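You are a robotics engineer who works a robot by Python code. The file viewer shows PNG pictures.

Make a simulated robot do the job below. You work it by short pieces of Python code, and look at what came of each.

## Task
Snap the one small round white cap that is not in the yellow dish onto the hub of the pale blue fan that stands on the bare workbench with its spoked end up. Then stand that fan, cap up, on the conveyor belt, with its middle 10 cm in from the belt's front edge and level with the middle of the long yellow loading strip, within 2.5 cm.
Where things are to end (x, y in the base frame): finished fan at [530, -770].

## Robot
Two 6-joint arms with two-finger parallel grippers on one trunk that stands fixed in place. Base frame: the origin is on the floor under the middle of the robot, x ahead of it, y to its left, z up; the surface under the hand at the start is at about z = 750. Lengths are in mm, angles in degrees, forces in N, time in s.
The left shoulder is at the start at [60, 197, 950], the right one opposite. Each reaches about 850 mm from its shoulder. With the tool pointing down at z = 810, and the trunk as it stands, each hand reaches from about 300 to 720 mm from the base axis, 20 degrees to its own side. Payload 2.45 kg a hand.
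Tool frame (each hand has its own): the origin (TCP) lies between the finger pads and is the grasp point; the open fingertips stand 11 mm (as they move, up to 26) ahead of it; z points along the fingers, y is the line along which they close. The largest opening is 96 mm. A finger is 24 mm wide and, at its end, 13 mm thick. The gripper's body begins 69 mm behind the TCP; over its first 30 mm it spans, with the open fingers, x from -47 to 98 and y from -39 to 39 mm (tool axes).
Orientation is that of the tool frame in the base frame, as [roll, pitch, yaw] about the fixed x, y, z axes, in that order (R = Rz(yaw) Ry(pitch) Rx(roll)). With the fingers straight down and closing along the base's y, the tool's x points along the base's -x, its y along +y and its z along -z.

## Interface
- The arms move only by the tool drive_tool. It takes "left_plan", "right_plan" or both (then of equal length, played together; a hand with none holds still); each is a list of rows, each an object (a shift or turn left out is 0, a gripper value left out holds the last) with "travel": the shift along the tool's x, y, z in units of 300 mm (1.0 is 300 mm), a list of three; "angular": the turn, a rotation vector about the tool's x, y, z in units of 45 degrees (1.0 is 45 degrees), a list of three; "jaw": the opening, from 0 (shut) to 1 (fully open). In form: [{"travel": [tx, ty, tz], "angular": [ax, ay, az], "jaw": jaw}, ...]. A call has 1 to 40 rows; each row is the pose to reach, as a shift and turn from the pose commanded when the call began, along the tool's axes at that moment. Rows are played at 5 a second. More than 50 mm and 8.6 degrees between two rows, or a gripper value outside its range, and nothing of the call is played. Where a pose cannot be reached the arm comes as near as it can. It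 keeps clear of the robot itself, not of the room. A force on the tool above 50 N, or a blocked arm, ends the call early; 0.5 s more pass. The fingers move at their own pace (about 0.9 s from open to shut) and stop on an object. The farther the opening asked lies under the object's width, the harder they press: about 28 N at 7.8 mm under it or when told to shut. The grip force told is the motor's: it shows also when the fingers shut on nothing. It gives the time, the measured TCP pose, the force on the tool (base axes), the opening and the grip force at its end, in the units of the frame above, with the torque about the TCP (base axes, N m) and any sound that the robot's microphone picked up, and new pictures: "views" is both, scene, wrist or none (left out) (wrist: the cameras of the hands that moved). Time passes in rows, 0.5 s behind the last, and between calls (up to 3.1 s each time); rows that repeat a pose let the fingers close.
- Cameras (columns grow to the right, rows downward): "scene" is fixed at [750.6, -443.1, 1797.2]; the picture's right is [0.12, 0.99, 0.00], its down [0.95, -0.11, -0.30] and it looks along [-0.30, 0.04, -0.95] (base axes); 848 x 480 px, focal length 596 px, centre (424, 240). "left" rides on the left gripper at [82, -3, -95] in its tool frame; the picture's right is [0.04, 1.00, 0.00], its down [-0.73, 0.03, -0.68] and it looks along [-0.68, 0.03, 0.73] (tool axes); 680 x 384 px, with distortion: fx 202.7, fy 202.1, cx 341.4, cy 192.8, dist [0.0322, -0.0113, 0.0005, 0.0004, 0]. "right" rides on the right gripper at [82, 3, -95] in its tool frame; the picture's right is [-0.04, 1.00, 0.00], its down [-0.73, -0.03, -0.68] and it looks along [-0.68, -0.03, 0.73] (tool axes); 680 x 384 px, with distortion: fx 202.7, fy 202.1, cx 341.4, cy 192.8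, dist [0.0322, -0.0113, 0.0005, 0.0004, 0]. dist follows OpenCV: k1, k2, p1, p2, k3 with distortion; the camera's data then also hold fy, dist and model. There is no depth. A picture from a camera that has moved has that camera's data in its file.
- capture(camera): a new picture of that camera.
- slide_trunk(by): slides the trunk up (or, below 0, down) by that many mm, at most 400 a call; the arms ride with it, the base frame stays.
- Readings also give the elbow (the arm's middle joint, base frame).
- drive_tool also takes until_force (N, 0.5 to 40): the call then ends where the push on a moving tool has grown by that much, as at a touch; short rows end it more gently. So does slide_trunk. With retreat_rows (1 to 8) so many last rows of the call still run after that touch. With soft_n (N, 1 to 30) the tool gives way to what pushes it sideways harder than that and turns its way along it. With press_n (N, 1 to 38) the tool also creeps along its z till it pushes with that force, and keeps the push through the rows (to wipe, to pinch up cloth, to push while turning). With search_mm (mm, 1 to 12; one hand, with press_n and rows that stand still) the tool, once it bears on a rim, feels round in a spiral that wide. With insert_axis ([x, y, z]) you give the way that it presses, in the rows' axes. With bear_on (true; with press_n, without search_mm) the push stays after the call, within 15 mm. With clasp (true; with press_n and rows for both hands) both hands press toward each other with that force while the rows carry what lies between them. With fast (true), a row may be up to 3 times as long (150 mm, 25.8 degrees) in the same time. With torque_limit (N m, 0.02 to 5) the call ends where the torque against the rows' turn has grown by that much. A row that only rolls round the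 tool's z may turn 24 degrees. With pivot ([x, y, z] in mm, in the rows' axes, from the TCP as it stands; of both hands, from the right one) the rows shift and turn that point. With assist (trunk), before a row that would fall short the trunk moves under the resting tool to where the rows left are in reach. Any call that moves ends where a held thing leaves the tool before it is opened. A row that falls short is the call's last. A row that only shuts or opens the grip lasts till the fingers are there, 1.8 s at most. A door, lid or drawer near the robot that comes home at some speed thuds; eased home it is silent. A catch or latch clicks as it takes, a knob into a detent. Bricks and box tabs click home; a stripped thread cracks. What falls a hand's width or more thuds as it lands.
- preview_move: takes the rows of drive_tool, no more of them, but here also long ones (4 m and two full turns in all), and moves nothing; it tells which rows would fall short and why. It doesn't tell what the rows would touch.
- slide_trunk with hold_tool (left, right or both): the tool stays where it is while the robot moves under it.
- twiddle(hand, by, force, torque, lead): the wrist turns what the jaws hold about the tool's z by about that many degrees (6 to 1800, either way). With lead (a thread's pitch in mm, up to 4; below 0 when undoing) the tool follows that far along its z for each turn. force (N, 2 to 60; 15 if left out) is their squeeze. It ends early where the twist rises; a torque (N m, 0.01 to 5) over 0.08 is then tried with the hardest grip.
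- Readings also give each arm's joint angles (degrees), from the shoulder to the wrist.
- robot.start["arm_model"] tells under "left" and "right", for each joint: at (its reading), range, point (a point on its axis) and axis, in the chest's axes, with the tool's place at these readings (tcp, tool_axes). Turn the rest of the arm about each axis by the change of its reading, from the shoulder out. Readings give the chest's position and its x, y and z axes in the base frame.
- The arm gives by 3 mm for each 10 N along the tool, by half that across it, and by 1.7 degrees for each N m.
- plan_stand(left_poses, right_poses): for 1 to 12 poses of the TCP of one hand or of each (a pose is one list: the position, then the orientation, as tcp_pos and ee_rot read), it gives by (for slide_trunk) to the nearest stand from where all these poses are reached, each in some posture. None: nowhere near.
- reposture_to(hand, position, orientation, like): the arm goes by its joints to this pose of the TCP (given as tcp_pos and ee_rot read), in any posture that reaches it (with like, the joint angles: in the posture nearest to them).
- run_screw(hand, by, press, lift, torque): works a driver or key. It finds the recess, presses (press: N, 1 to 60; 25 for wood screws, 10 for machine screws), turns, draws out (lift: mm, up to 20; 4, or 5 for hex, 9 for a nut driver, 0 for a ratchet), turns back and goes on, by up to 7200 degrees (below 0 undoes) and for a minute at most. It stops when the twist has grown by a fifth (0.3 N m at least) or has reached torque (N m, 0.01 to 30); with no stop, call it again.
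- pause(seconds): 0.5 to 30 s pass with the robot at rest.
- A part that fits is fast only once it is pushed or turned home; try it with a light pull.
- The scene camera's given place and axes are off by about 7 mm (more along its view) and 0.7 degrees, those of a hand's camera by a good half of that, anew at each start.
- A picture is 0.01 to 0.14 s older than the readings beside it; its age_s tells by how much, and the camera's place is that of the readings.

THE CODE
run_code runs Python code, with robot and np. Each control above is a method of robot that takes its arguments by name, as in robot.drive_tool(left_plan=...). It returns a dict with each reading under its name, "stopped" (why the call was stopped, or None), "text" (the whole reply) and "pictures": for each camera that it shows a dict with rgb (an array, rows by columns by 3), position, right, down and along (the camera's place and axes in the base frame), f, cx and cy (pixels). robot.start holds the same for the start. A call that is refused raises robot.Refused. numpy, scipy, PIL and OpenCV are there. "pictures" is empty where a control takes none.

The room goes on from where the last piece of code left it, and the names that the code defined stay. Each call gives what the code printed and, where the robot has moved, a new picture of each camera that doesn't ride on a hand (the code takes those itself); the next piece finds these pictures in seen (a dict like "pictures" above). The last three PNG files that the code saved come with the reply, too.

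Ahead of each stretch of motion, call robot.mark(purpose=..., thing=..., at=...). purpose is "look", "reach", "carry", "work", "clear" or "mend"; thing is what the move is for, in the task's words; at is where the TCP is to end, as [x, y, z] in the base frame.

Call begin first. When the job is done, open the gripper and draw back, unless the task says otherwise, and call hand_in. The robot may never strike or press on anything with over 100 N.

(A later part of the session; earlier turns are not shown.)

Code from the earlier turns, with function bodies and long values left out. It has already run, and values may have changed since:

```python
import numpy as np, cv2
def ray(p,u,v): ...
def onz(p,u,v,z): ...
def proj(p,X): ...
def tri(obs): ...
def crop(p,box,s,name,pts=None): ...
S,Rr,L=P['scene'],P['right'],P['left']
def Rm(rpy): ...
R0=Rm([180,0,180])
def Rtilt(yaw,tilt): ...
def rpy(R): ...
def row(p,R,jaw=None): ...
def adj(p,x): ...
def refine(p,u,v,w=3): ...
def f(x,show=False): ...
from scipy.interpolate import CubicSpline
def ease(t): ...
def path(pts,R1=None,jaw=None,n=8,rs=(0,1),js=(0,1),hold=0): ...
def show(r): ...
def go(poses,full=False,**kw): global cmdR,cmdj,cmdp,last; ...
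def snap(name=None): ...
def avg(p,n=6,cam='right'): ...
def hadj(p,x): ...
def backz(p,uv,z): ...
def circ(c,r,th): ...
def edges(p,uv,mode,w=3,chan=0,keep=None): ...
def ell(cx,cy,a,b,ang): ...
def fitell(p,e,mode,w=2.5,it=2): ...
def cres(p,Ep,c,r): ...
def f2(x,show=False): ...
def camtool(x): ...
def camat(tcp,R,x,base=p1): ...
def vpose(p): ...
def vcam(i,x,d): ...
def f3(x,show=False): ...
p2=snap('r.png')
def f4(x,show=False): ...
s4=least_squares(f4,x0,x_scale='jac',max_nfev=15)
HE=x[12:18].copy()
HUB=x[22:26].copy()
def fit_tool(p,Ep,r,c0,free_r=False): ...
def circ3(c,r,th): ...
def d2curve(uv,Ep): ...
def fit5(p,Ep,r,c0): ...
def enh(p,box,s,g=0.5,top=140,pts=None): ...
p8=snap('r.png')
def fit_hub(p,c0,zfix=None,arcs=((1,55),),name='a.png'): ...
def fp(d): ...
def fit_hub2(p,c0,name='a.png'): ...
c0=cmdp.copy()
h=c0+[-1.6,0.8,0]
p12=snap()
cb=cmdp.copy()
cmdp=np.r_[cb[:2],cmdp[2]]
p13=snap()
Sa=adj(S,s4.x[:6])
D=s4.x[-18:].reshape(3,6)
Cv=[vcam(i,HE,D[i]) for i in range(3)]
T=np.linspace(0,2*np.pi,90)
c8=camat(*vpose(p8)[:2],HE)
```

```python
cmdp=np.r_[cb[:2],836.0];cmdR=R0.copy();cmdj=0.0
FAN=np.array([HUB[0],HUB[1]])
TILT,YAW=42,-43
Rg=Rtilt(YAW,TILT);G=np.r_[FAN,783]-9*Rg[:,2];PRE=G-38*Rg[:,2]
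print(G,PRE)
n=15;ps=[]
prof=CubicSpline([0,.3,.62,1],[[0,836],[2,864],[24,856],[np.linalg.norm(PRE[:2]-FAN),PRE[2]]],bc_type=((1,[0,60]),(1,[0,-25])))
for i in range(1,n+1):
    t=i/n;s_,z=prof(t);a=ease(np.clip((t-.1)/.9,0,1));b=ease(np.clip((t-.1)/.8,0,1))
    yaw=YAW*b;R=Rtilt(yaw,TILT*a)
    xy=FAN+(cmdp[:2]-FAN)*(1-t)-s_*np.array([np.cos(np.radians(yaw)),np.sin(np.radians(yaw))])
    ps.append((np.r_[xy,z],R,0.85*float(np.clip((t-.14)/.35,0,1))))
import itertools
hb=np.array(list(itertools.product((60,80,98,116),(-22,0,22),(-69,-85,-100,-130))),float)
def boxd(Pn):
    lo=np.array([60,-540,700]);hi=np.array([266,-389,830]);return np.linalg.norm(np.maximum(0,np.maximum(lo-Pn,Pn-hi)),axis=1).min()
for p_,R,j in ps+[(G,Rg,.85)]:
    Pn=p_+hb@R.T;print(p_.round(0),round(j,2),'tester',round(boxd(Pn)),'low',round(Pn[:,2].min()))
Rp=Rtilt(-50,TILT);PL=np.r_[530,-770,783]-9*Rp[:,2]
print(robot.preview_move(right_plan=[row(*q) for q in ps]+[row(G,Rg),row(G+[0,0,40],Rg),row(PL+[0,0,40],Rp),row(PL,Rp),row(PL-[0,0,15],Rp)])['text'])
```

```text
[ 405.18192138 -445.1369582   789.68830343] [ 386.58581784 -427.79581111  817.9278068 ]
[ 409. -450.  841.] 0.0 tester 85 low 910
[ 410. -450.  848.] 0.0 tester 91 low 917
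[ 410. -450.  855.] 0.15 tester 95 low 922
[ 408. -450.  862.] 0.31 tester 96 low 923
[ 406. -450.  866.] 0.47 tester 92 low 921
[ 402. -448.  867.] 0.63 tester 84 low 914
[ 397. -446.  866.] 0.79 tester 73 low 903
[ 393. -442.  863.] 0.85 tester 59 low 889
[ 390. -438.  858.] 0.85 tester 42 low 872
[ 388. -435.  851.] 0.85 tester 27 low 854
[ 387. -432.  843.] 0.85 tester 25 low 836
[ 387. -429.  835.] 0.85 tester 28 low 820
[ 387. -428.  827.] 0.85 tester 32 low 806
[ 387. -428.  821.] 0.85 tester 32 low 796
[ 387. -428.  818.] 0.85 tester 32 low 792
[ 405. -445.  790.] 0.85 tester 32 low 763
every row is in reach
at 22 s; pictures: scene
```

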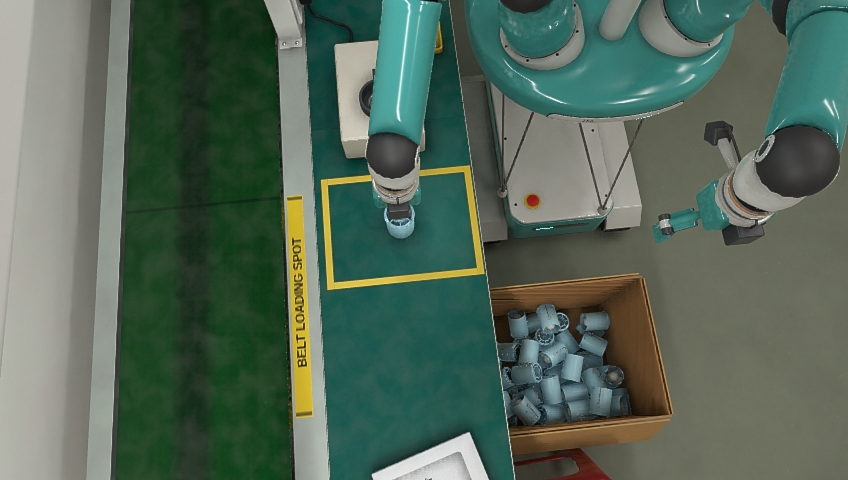

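```python
robot.mark(purpose='reach',thing='pale blue fan',at=list(PRE.round(0)))
r=go(ps,full=True)
p14=snap('r.png');avg(p14,4)
t,Rv,t2,R2=vpose(p14);print(t,rpy(Rv),'want',PRE,rpy(Rg))
c14=camat(t,Rv,HE)
pts=np.vstack([proj(c14,circ(np.r_[HUB[:2],z],r_,T[::2])) for z,r_ in((750,24),(817.5,25))])
crop(p14,(285,85,395,245),6,'a.png',pts)
crop(p14,(295,180,385,230),13,'b.png')
```

```text
t: 24.9
left_tcp_pos: [543.9, -42.4, 1014.6]
left_ee_rot: [-180.0, 0.0, 179.9]
left_ft_force: [0.1, 0.3, 0.0]
left_wrist_torque: [-0.02, 0.02, -0.03]
left_gripper_width: 96.0
left_grasp_force: 0.1
left_joint angles: [-33.8, 55.3, 0.0, 36.4, -16.7, 99.3, 32.6]
left_elbow: [308.5, 97.7, 1159.7]
right_tcp_pos: [386.6, -428.0, 813.6]
right_ee_rot: [179.8, 41.8, 136.9]
right_ft_force: [-0.4, -1.2, -0.3]
right_wrist_torque: [0.05, -0.01, -0.04]
right_gripper_width: 81.9
right_grasp_force: 0.1
right_joint angles: [27.1, 11.4, 0.0, 145.6, -141.0, 37.5, 145.7]
right_elbow: [150.6, -349.8, 1235.8]
right joints allow a turn about the tool's z of: [20.0, -310.0]
trunk travel left (down, up): [-425.0, 165.0]
chest position: [0.7, 0.3, 948.6]
chest axes: [[1.0, 0.0, -0.0007], [0.0, 1.0, 0.0001], [0.0007, -0.0001, 1.0]]
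[array([ 298.9, -338.5,  828.2]), array([ 298.9, -338.5,  828.2])]
[ 387.371385   -426.62046928  812.68815517] [179.78993442  41.74219837 136.96383089] want [ 386.58581784 -427.79581111  817.9278068 ] [180.  42. 137.]
at 25 s; pictures: scene, r.png, a.png, b.png
```

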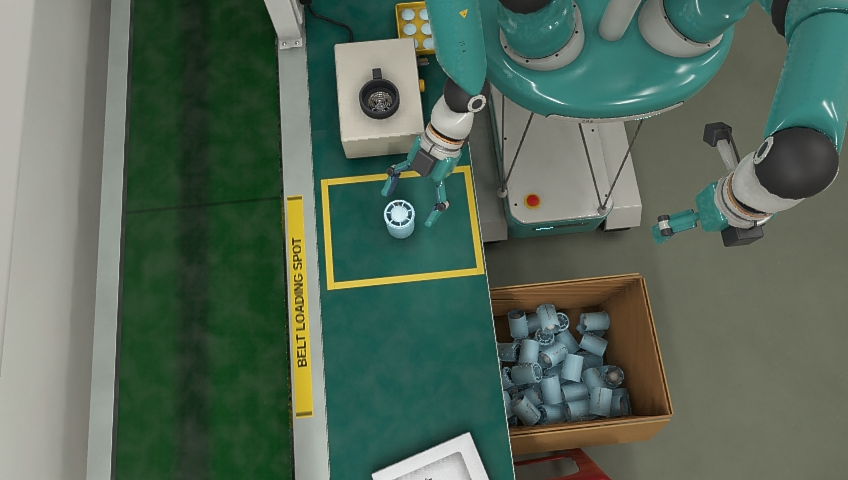

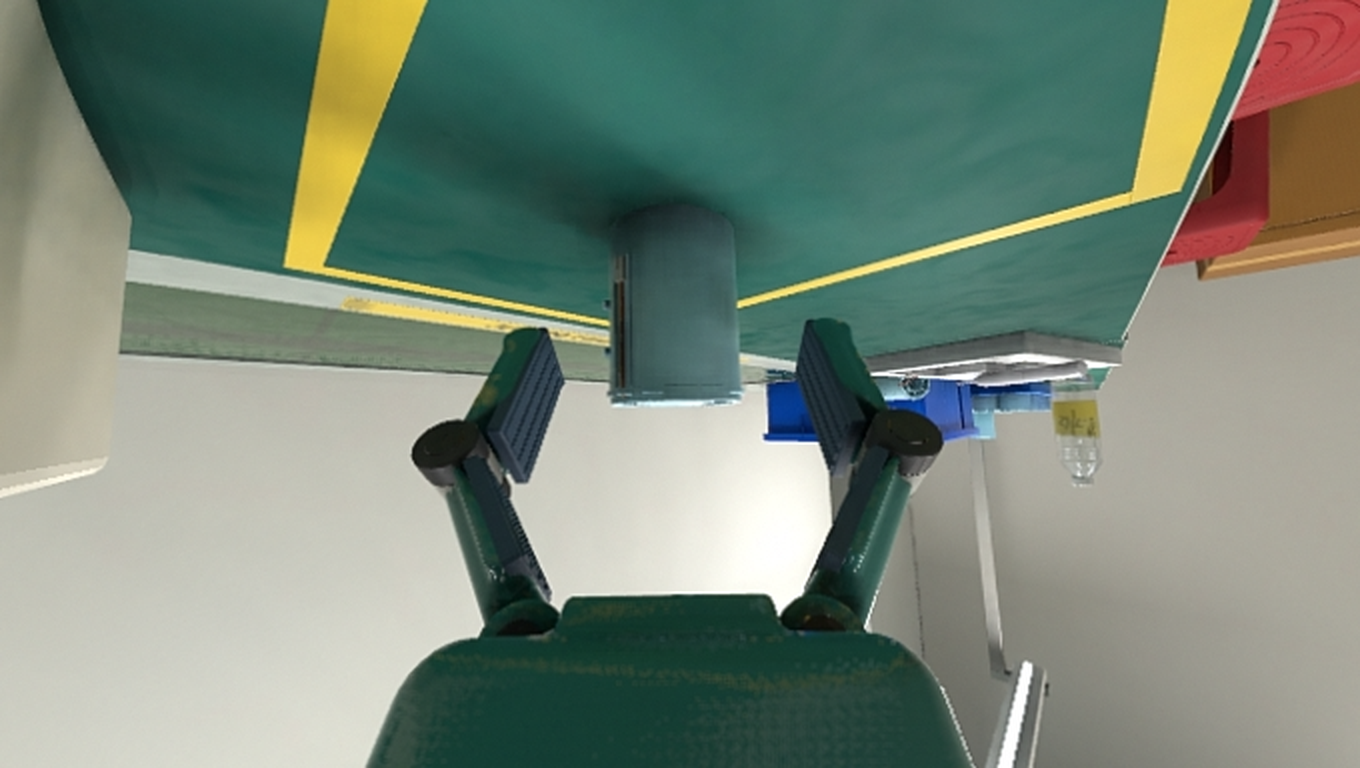

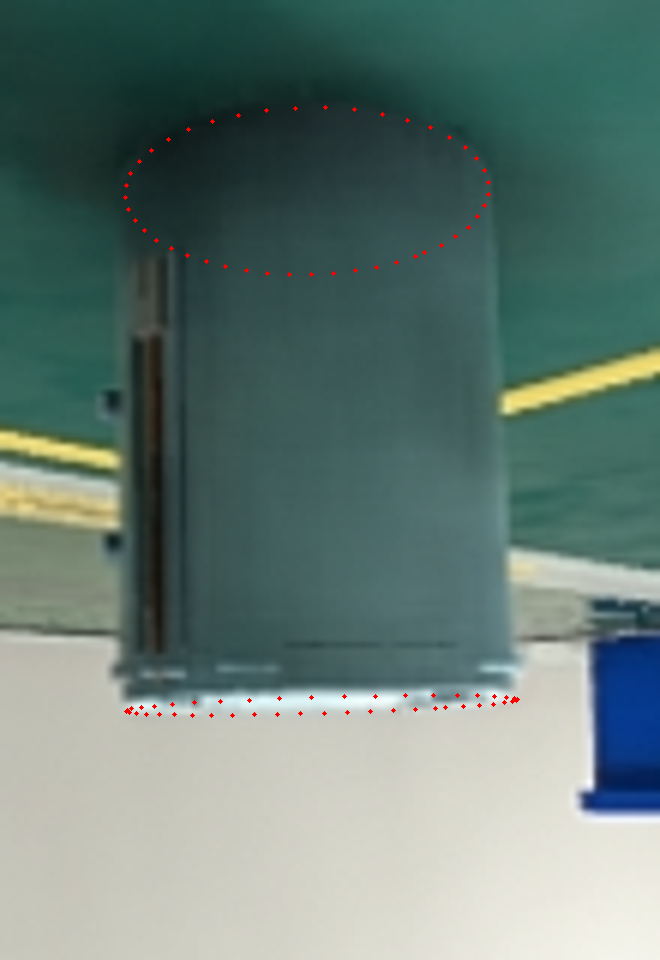

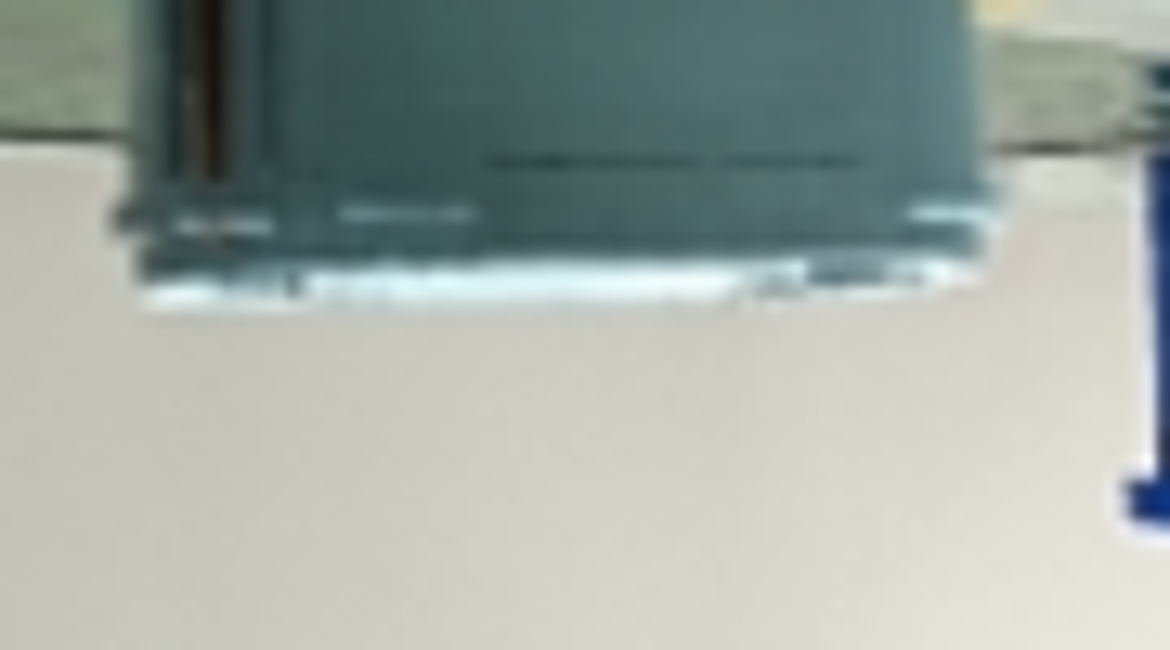

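```python
cmdp=np.array([386.9,-427.4,813.0])
robot.mark(purpose='reach',thing='pale blue fan',at=list(G.round(0)))
ps=path([G],Rg,jaw=0.66,n=5)+[(G,Rg,0.55),(G,Rg,0.43)]
r=go(ps,full=True)
p15=snap('r.png')
t,Rv,t2,R2=vpose(p15);print(t,rpy(Rv))
c15=camat(t,Rv,HE)
pts=np.vstack([proj(c15,circ(np.r_[HUB[:2],z],r_,T[::2])) for z,r_ in((750,24),(817.5,25))])
crop(p15,(270,100,410,260),6,'a.png',pts)
```

```text
t: 27.1
left_tcp_pos: [543.6, -42.4, 1014.6]
left_ee_rot: [-180.0, 0.0, 179.9]
left_ft_force: [-0.1, 0.1, 0.2]
left_mean force: [-0.18, 0.03, 0.32]
left_wrist_torque: [-0.01, 0.01, -0.03]
left_gripper_width: 96.0
left_grasp_force: 0.1
left_joint angles: [-33.8, 55.3, 0.0, 36.4, -16.7, 99.2, 32.6]
left_elbow: [306.7, 98.9, 1157.3]
right_tcp_pos: [403.2, -445.8, 789.8]
right_ee_rot: [-179.7, 41.9, 137.5]
right_ft_force: [-0.7, -0.2, 1.3]
right_mean force: [-0.57, 0.23, 1.03]
right_wrist_torque: [-0.01, 0.0, 0.03]
right_gripper_width: 50.5
right_grasp_force: 23.9
right_joint angles: [30.1, 17.4, 0.0, 141.1, -145.9, 38.3, 148.2]
right_elbow: [178.1, -366.1, 1215.5]
right joints allow a turn about the tool's z of: [20.0, -320.0]
trunk travel left (down, up): [-425.0, 165.0]
chest position: [0.5, 0.3, 948.7]
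chest axes: [[1.0, 0.0, -0.0004], [0.0, 1.0, 0.0], [0.0004, 0.0, 1.0]]
[ 403.63461913 -445.45076985  789.46612018] [-179.72268926   41.89286611  137.40642584]
at 27 s; pictures: scene, r.png, a.png
```

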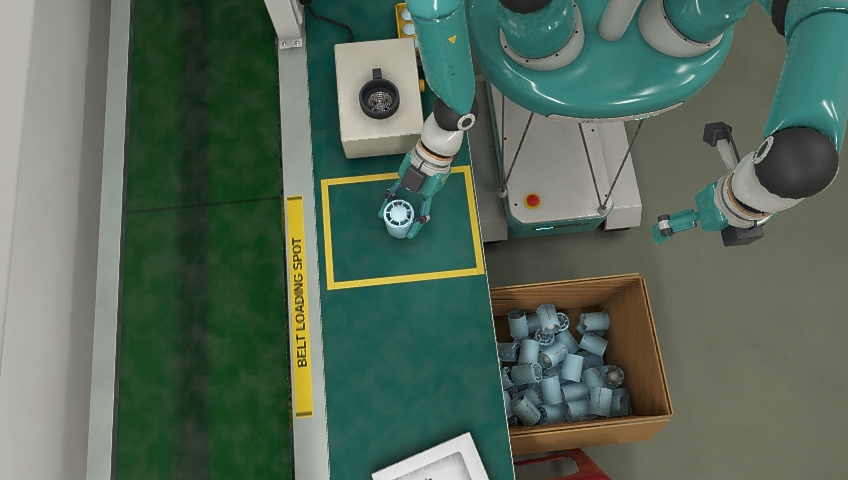

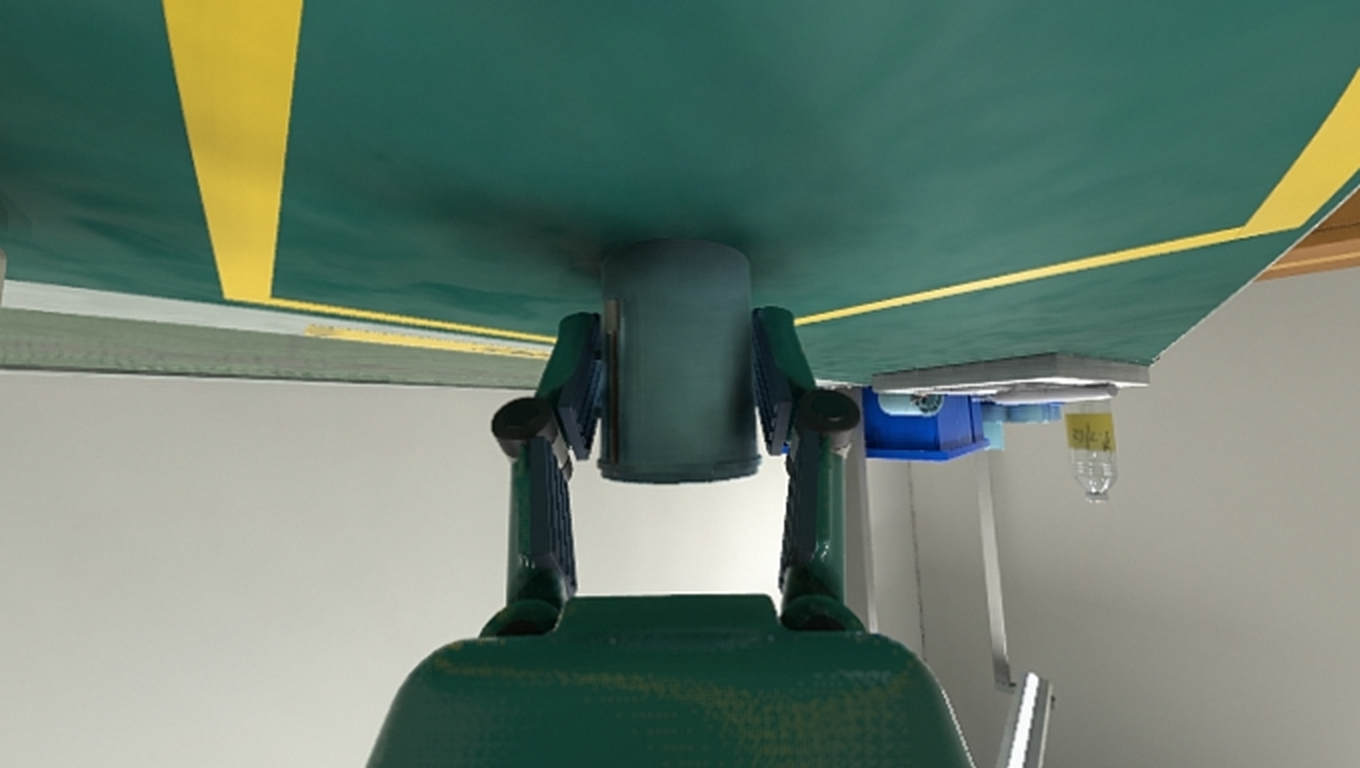

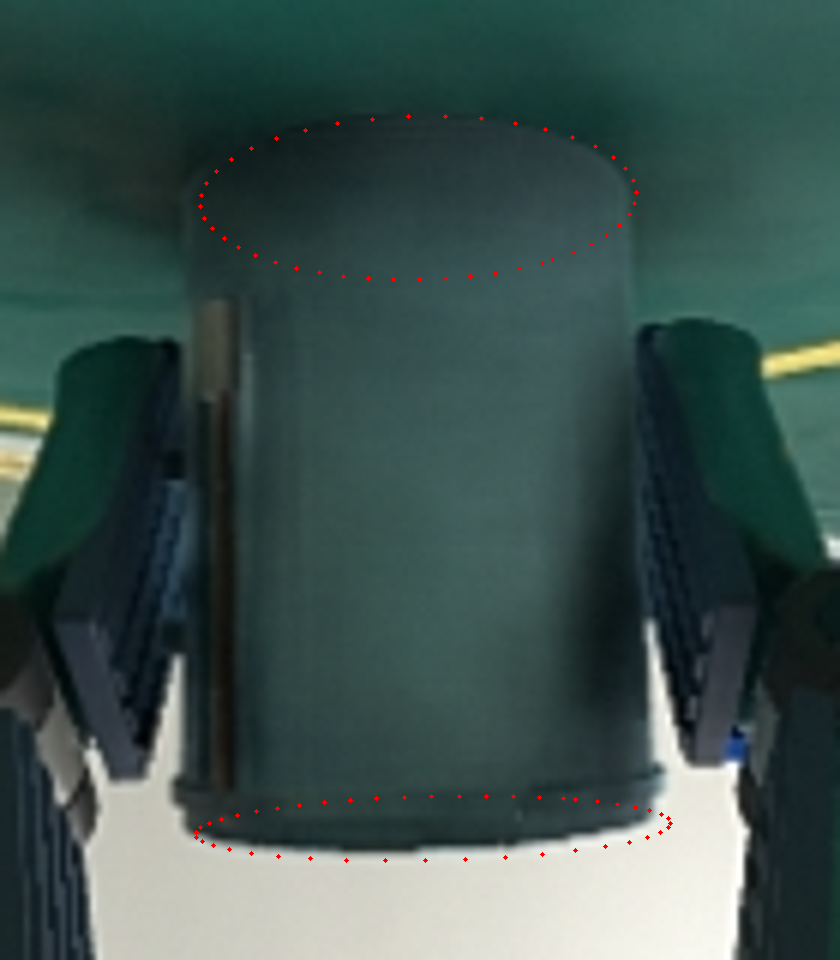

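```python
Rp=Rtilt(-50,TILT);PL=np.r_[530.5,-769.5,783]-9*Rp[:,2]
ps=path([G+[6,-5,25],G+[42,-62,50],PL+[-26,68,50],PL+[-3,7,27],PL+[0,0,10]],Rp,n=17)
for p_,R,j in ps:
    Pn=p_+hb@R.T;print(p_.round(0),round(boxd(Pn)),end=' | ')
pv=robot.preview_move(right_plan=[row(*q) for q in ps]+[row(PL-[0,0,15],Rp)])['text'];print(pv)
if 'every row is in reach' in pv and min(boxd(p_+hb@R.T) for p_,R,j in ps)>15:
    robot.mark(purpose='carry',thing='pale blue fan',at=list((PL+[0,0,10]).round(0)))
    r=go(ps,full=True)
    p16=snap('r.png');crop(p16,(270,80,410,260),6,'a.png')
```

```text
[ 406. -445.  793.] 32 | [ 408. -447.  803.] 33 | [ 412. -451.  817.] 34 | [ 421. -463.  829.] 34 | [ 435. -486.  837.] 41 | [ 451. -515.  840.] 55 | [ 464. -547.  843.] 69 | [ 473. -579.  844.] 79 | [ 480. -612.  844.] 86 | [ 487. -645.  843.] 94 | [ 495. -678.  841.] 104 | [ 505. -709.  839.] 123 | [ 514. -735.  833.] 144 | [ 521. -752.  824.] 158 | [ 525. -760.  812.] 166 | [ 526. -764.  803.] 169 | [ 527. -765.  800.] 170 | every row is in reach
t: 31.0
left_tcp_pos: [543.9, -42.4, 1014.5]
left_ee_rot: [-180.0, 0.0, 179.9]
left_ft_force: [0.2, -0.9, 0.3]
left_wrist_torque: [0.0, -0.01, 0.01]
left_gripper_width: 96.0
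left_grasp_force: 0.1
left_joint angles: [-33.8, 55.3, 0.0, 36.4, -16.7, 99.3, 32.6]
left_elbow: [306.7, 98.9, 1157.3]
right_tcp_pos: [524.7, -764.6, 801.0]
right_ee_rot: [180.0, 41.9, 129.8]
right_ft_force: [-0.1, -0.6, -0.2]
right_wrist_torque: [0.04, 0.02, -0.01]
right_gripper_width: 50.5
right_grasp_force: 24.0
right_joint angles: [48.7, 48.2, 0.0, 53.7, -25.7, 22.1, 15.0]
right_elbow: [240.9, -459.5, 1065.3]
right joints allow a turn about the tool's z of: [150.0, -190.0]
trunk travel left (down, up): [-425.0, 165.0]
chest position: [0.8, 0.2, 948.6]
chest axes: [[1.0, 0.0, -0.0007], [0.0, 1.0, 0.0001], [0.0007, -0.0001, 1.0]]
at 31 s; pictures: scene, r.png, a.png
```

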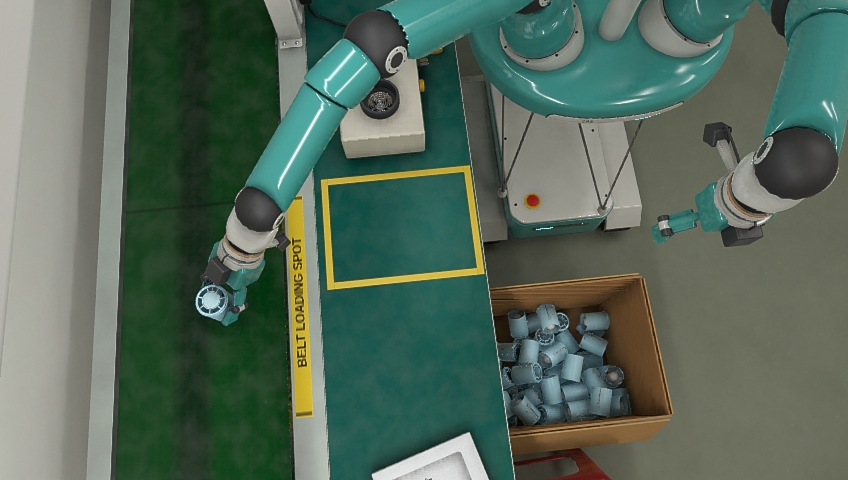

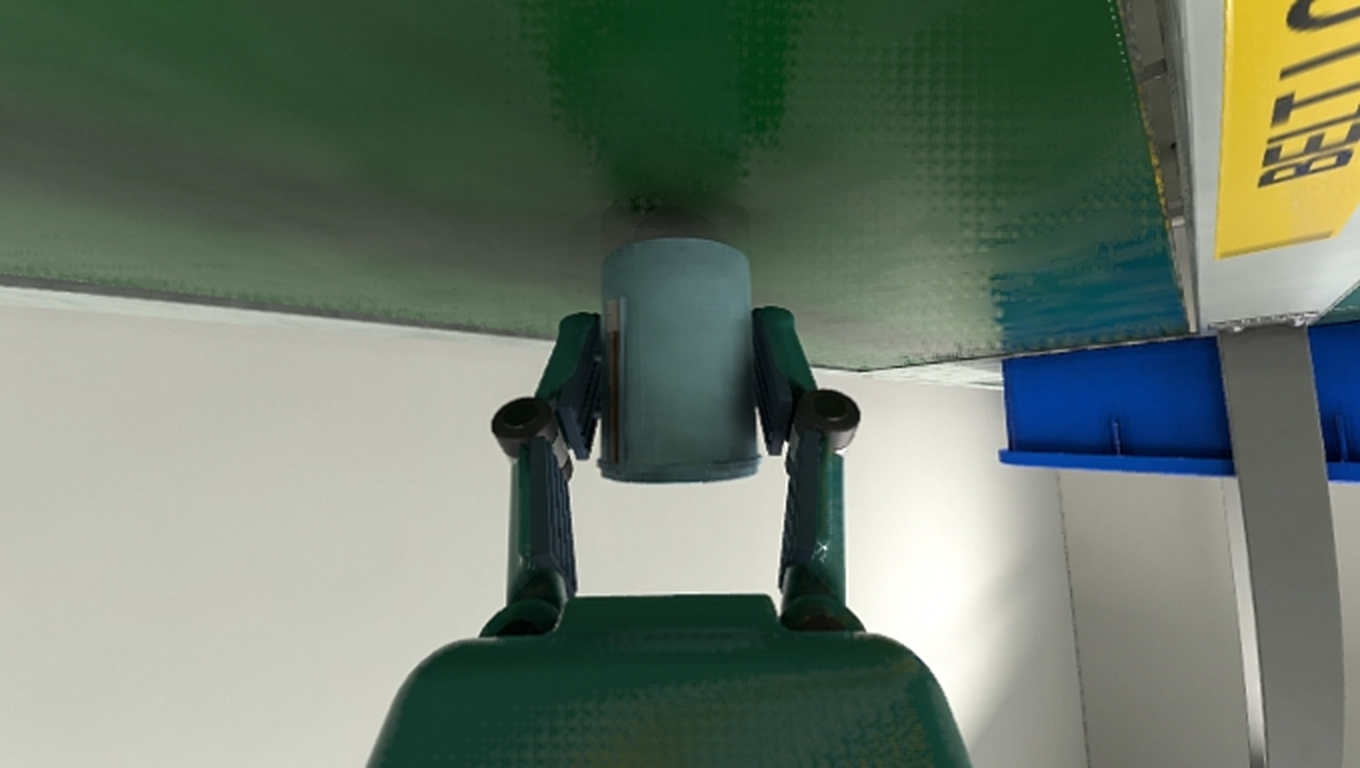

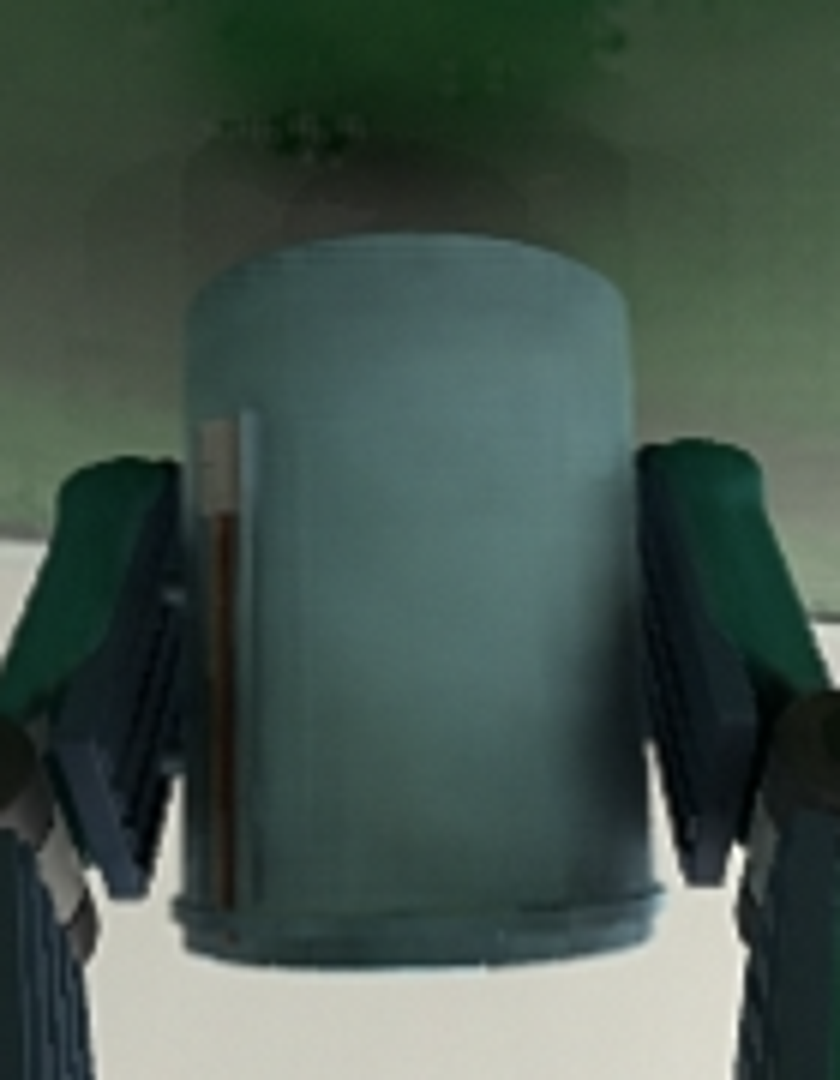

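```python
robot.mark(purpose='carry',thing='pale blue fan',at=list(PL.round(0)))
c0=cmdp.copy()
ps=[(c0+[min(1.0,.4*(i+1)),0,-dz],Rp,None) for i,dz in enumerate((3,6,8,10,11.5,13,14.5,16,18,20,22,24))]
r=go(ps,until_force=3);print(r['text'].splitlines()[-1])
cmdp=np.r_[c0[0]+1,c0[1],cmdp[2]];cmdR=Rp.copy()
p17=snap();crop(p17,(270,80,410,260),6,'a.png')
```

```text
{'t': 33.4, 'stopped': "stopped in row 9 (right hand): the force on the tool changed by as much as was asked; the commanded pose now lies on the row's line, as far along as the tool got", 'right_tcp_pos': [528.5, -767.2, 786.3], 'right_ee_rot': [-180.0, 42.0, 129.9], 'right_ft_force': [-0.1, 0.2, 2.6], 'right_wrist_torque': [-0.03, 0.07, 0.0], 'right_gripper_width': 50.5, 'right_grasp_force': 23.6}
stopped in row 9 (right hand): the force on the tool changed by as much as was asked; the commanded pose now lies on the row's line, as far along as the tool got
at 33 s; pictures: scene, a.png
```

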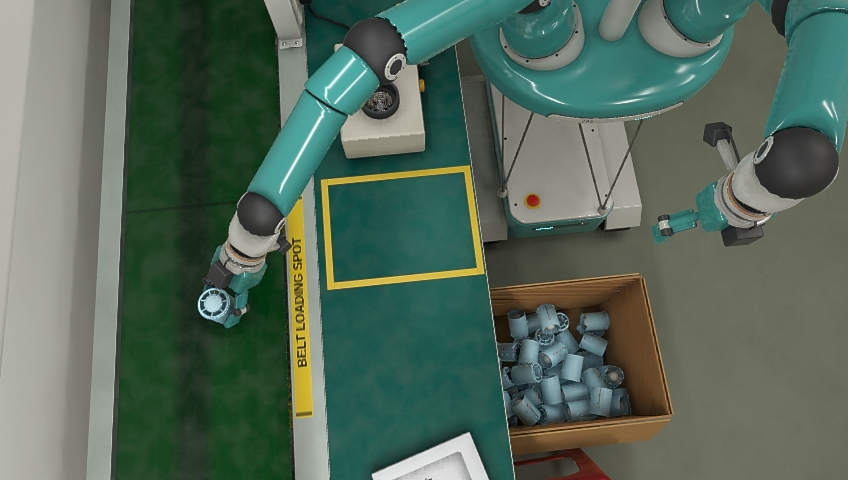

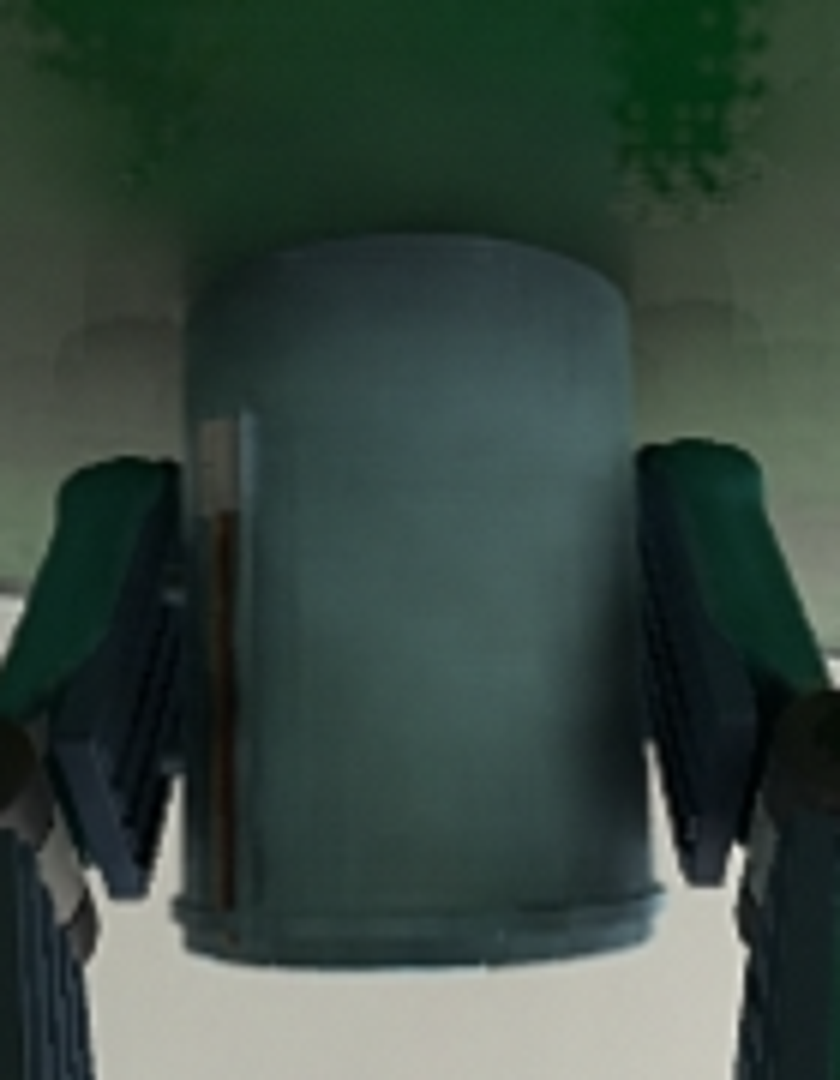

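```python
c0=cmdp.copy();zt=Rp[:,2];END=c0-120*zt+[0,0,30]
robot.mark(purpose='clear',thing='pale blue fan',at=list(END.round(0)))
ps=[(c0,Rp,0.62),(c0,Rp,0.78)]
cmdj=0.78
ps+=path([c0-55*zt+[0,0,5],END],Rp,jaw=1.0,n=8,js=(0,.6))
r=go(ps,full=True)
p18=snap('r.png');avg(p18,4);crop(p18,(300,80,380,170),11,'a.png')
S4=robot.capture(camera='scene')['pictures']['scene'];crop(S4,(170,265,260,345),11,'b.png')
```

```text
t: 36.4
left_tcp_pos: [543.9, -42.4, 1014.5]
left_ee_rot: [-180.0, 0.0, 179.9]
left_ft_force: [0.0, -0.2, 0.0]
left_wrist_torque: [0.02, 0.01, 0.0]
left_gripper_width: 96.0
left_grasp_force: 0.0
left_joint angles: [-33.8, 55.3, 0.0, 36.4, -16.7, 99.3, 32.6]
left_elbow: [306.7, 98.9, 1157.3]
right_tcp_pos: [475.4, -703.7, 902.6]
right_ee_rot: [-179.7, 42.0, 130.1]
right_ft_force: [1.1, 0.2, 0.1]
right_wrist_torque: [-0.02, 0.01, -0.02]
right_gripper_width: 96.1
right_grasp_force: 0.1
right_joint angles: [45.6, 25.0, 0.0, 80.5, -36.8, 20.6, 27.5]
right_elbow: [181.1, -413.3, 1178.1]
right joints allow a turn about the tool's z of: [140.0, -200.0]
trunk travel left (down, up): [-425.0, 165.0]
chest position: [0.7, 0.2, 948.6]
chest axes: [[1.0, 0.0, -0.0007], [0.0, 1.0, 0.0001], [0.0007, -0.0001, 1.0]]
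[array([ 397.7, -605.2,  917.1]), array([ 397.7, -605.2,  917.1])]
at 36 s; pictures: scene, r.png, a.png, b.png
```

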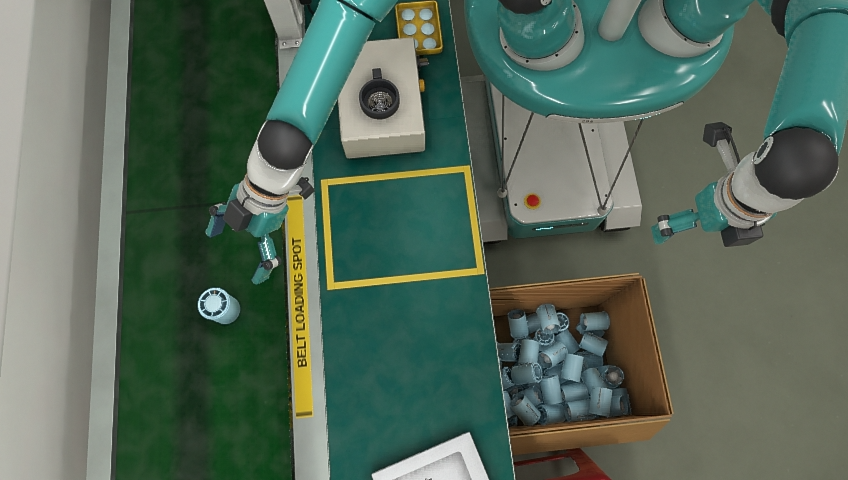

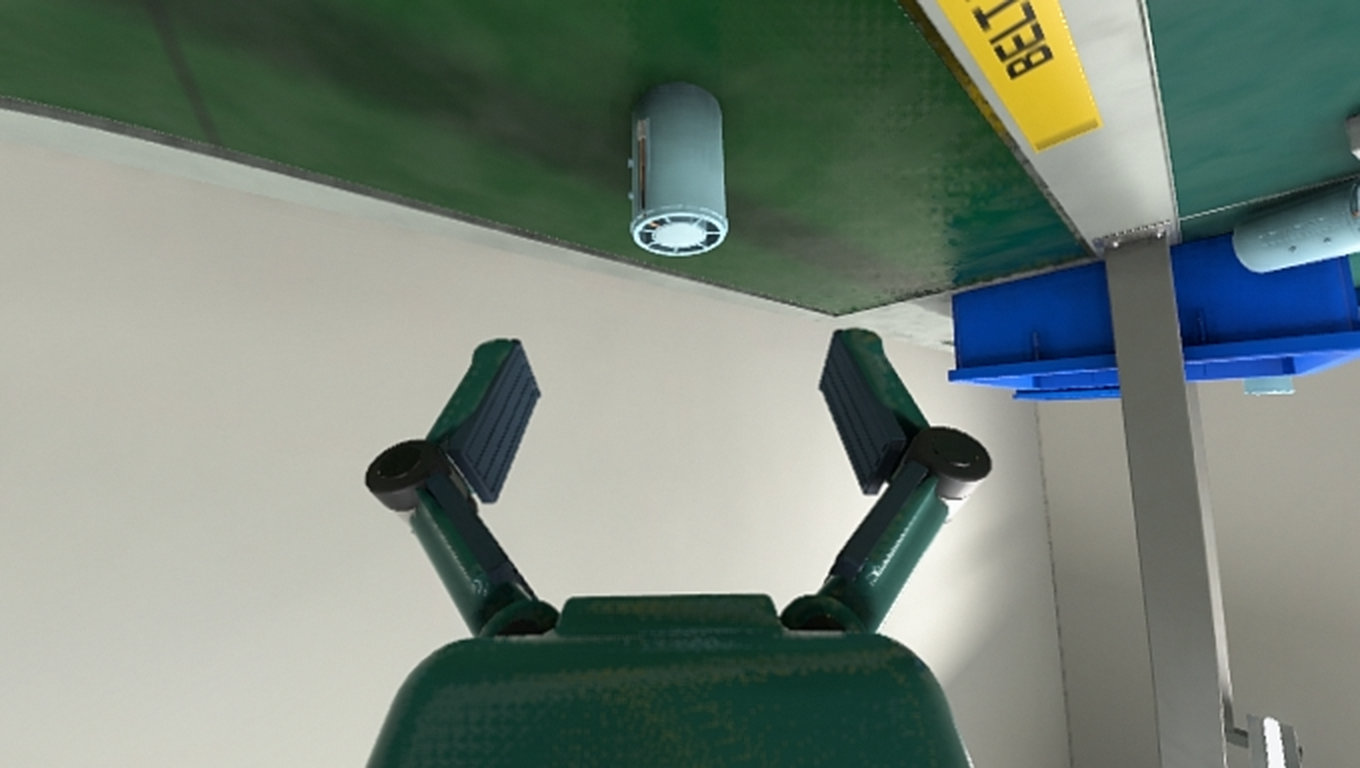

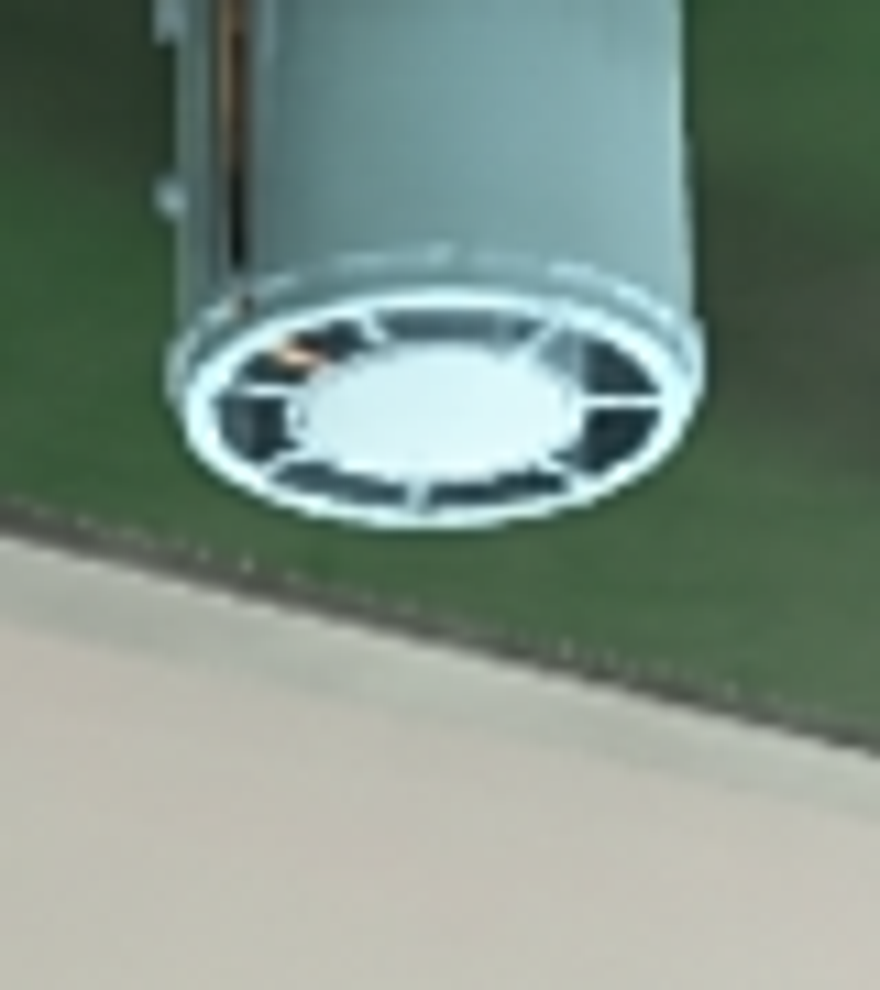

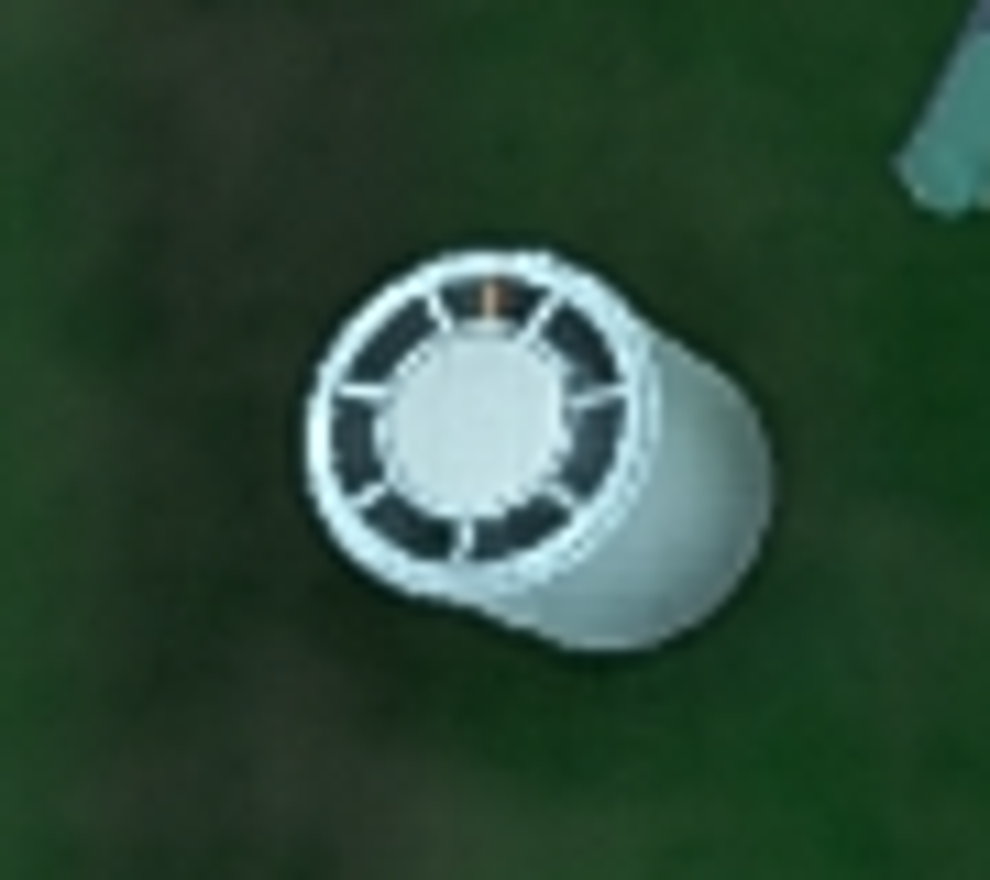

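```python
c18=camat(*vpose(p18)[:2],HE)
print('fan top',tri([(Sa,212.9,302.6),(c18,339.3,116.6)]))
print('scene only',onz(Sa,212.9,302.6,814.5),'hand only',onz(c18,339.3,116.6,814.5))
print('belt edge',onz(Sa,286,310,747),onz(c18,478,38,747))
print('strip middle x',(onz(Sa,294.5,196.3,750)[0]+onz(Sa,305,416.5,750)[0])/2)
```

```text
fan top (array([ 530.58293603, -770.76865893,  812.07656925]), [np.float64(0.4818576963713513), np.float64(0.48185769637131576)])
scene only [ 530.79039102 -770.35648251  814.5       ] hand only [ 527.4443341  -766.12255484  814.5       ]
belt edge [ 542.98806056 -664.96810548  747.        ] [ 624.14553993 -666.47221499  747.        ]
strip middle x 529.3759571581317
at 36 s; pictures: none, as the robot has not moved
```

Request:
hand_in()

```text
Handed in.
```

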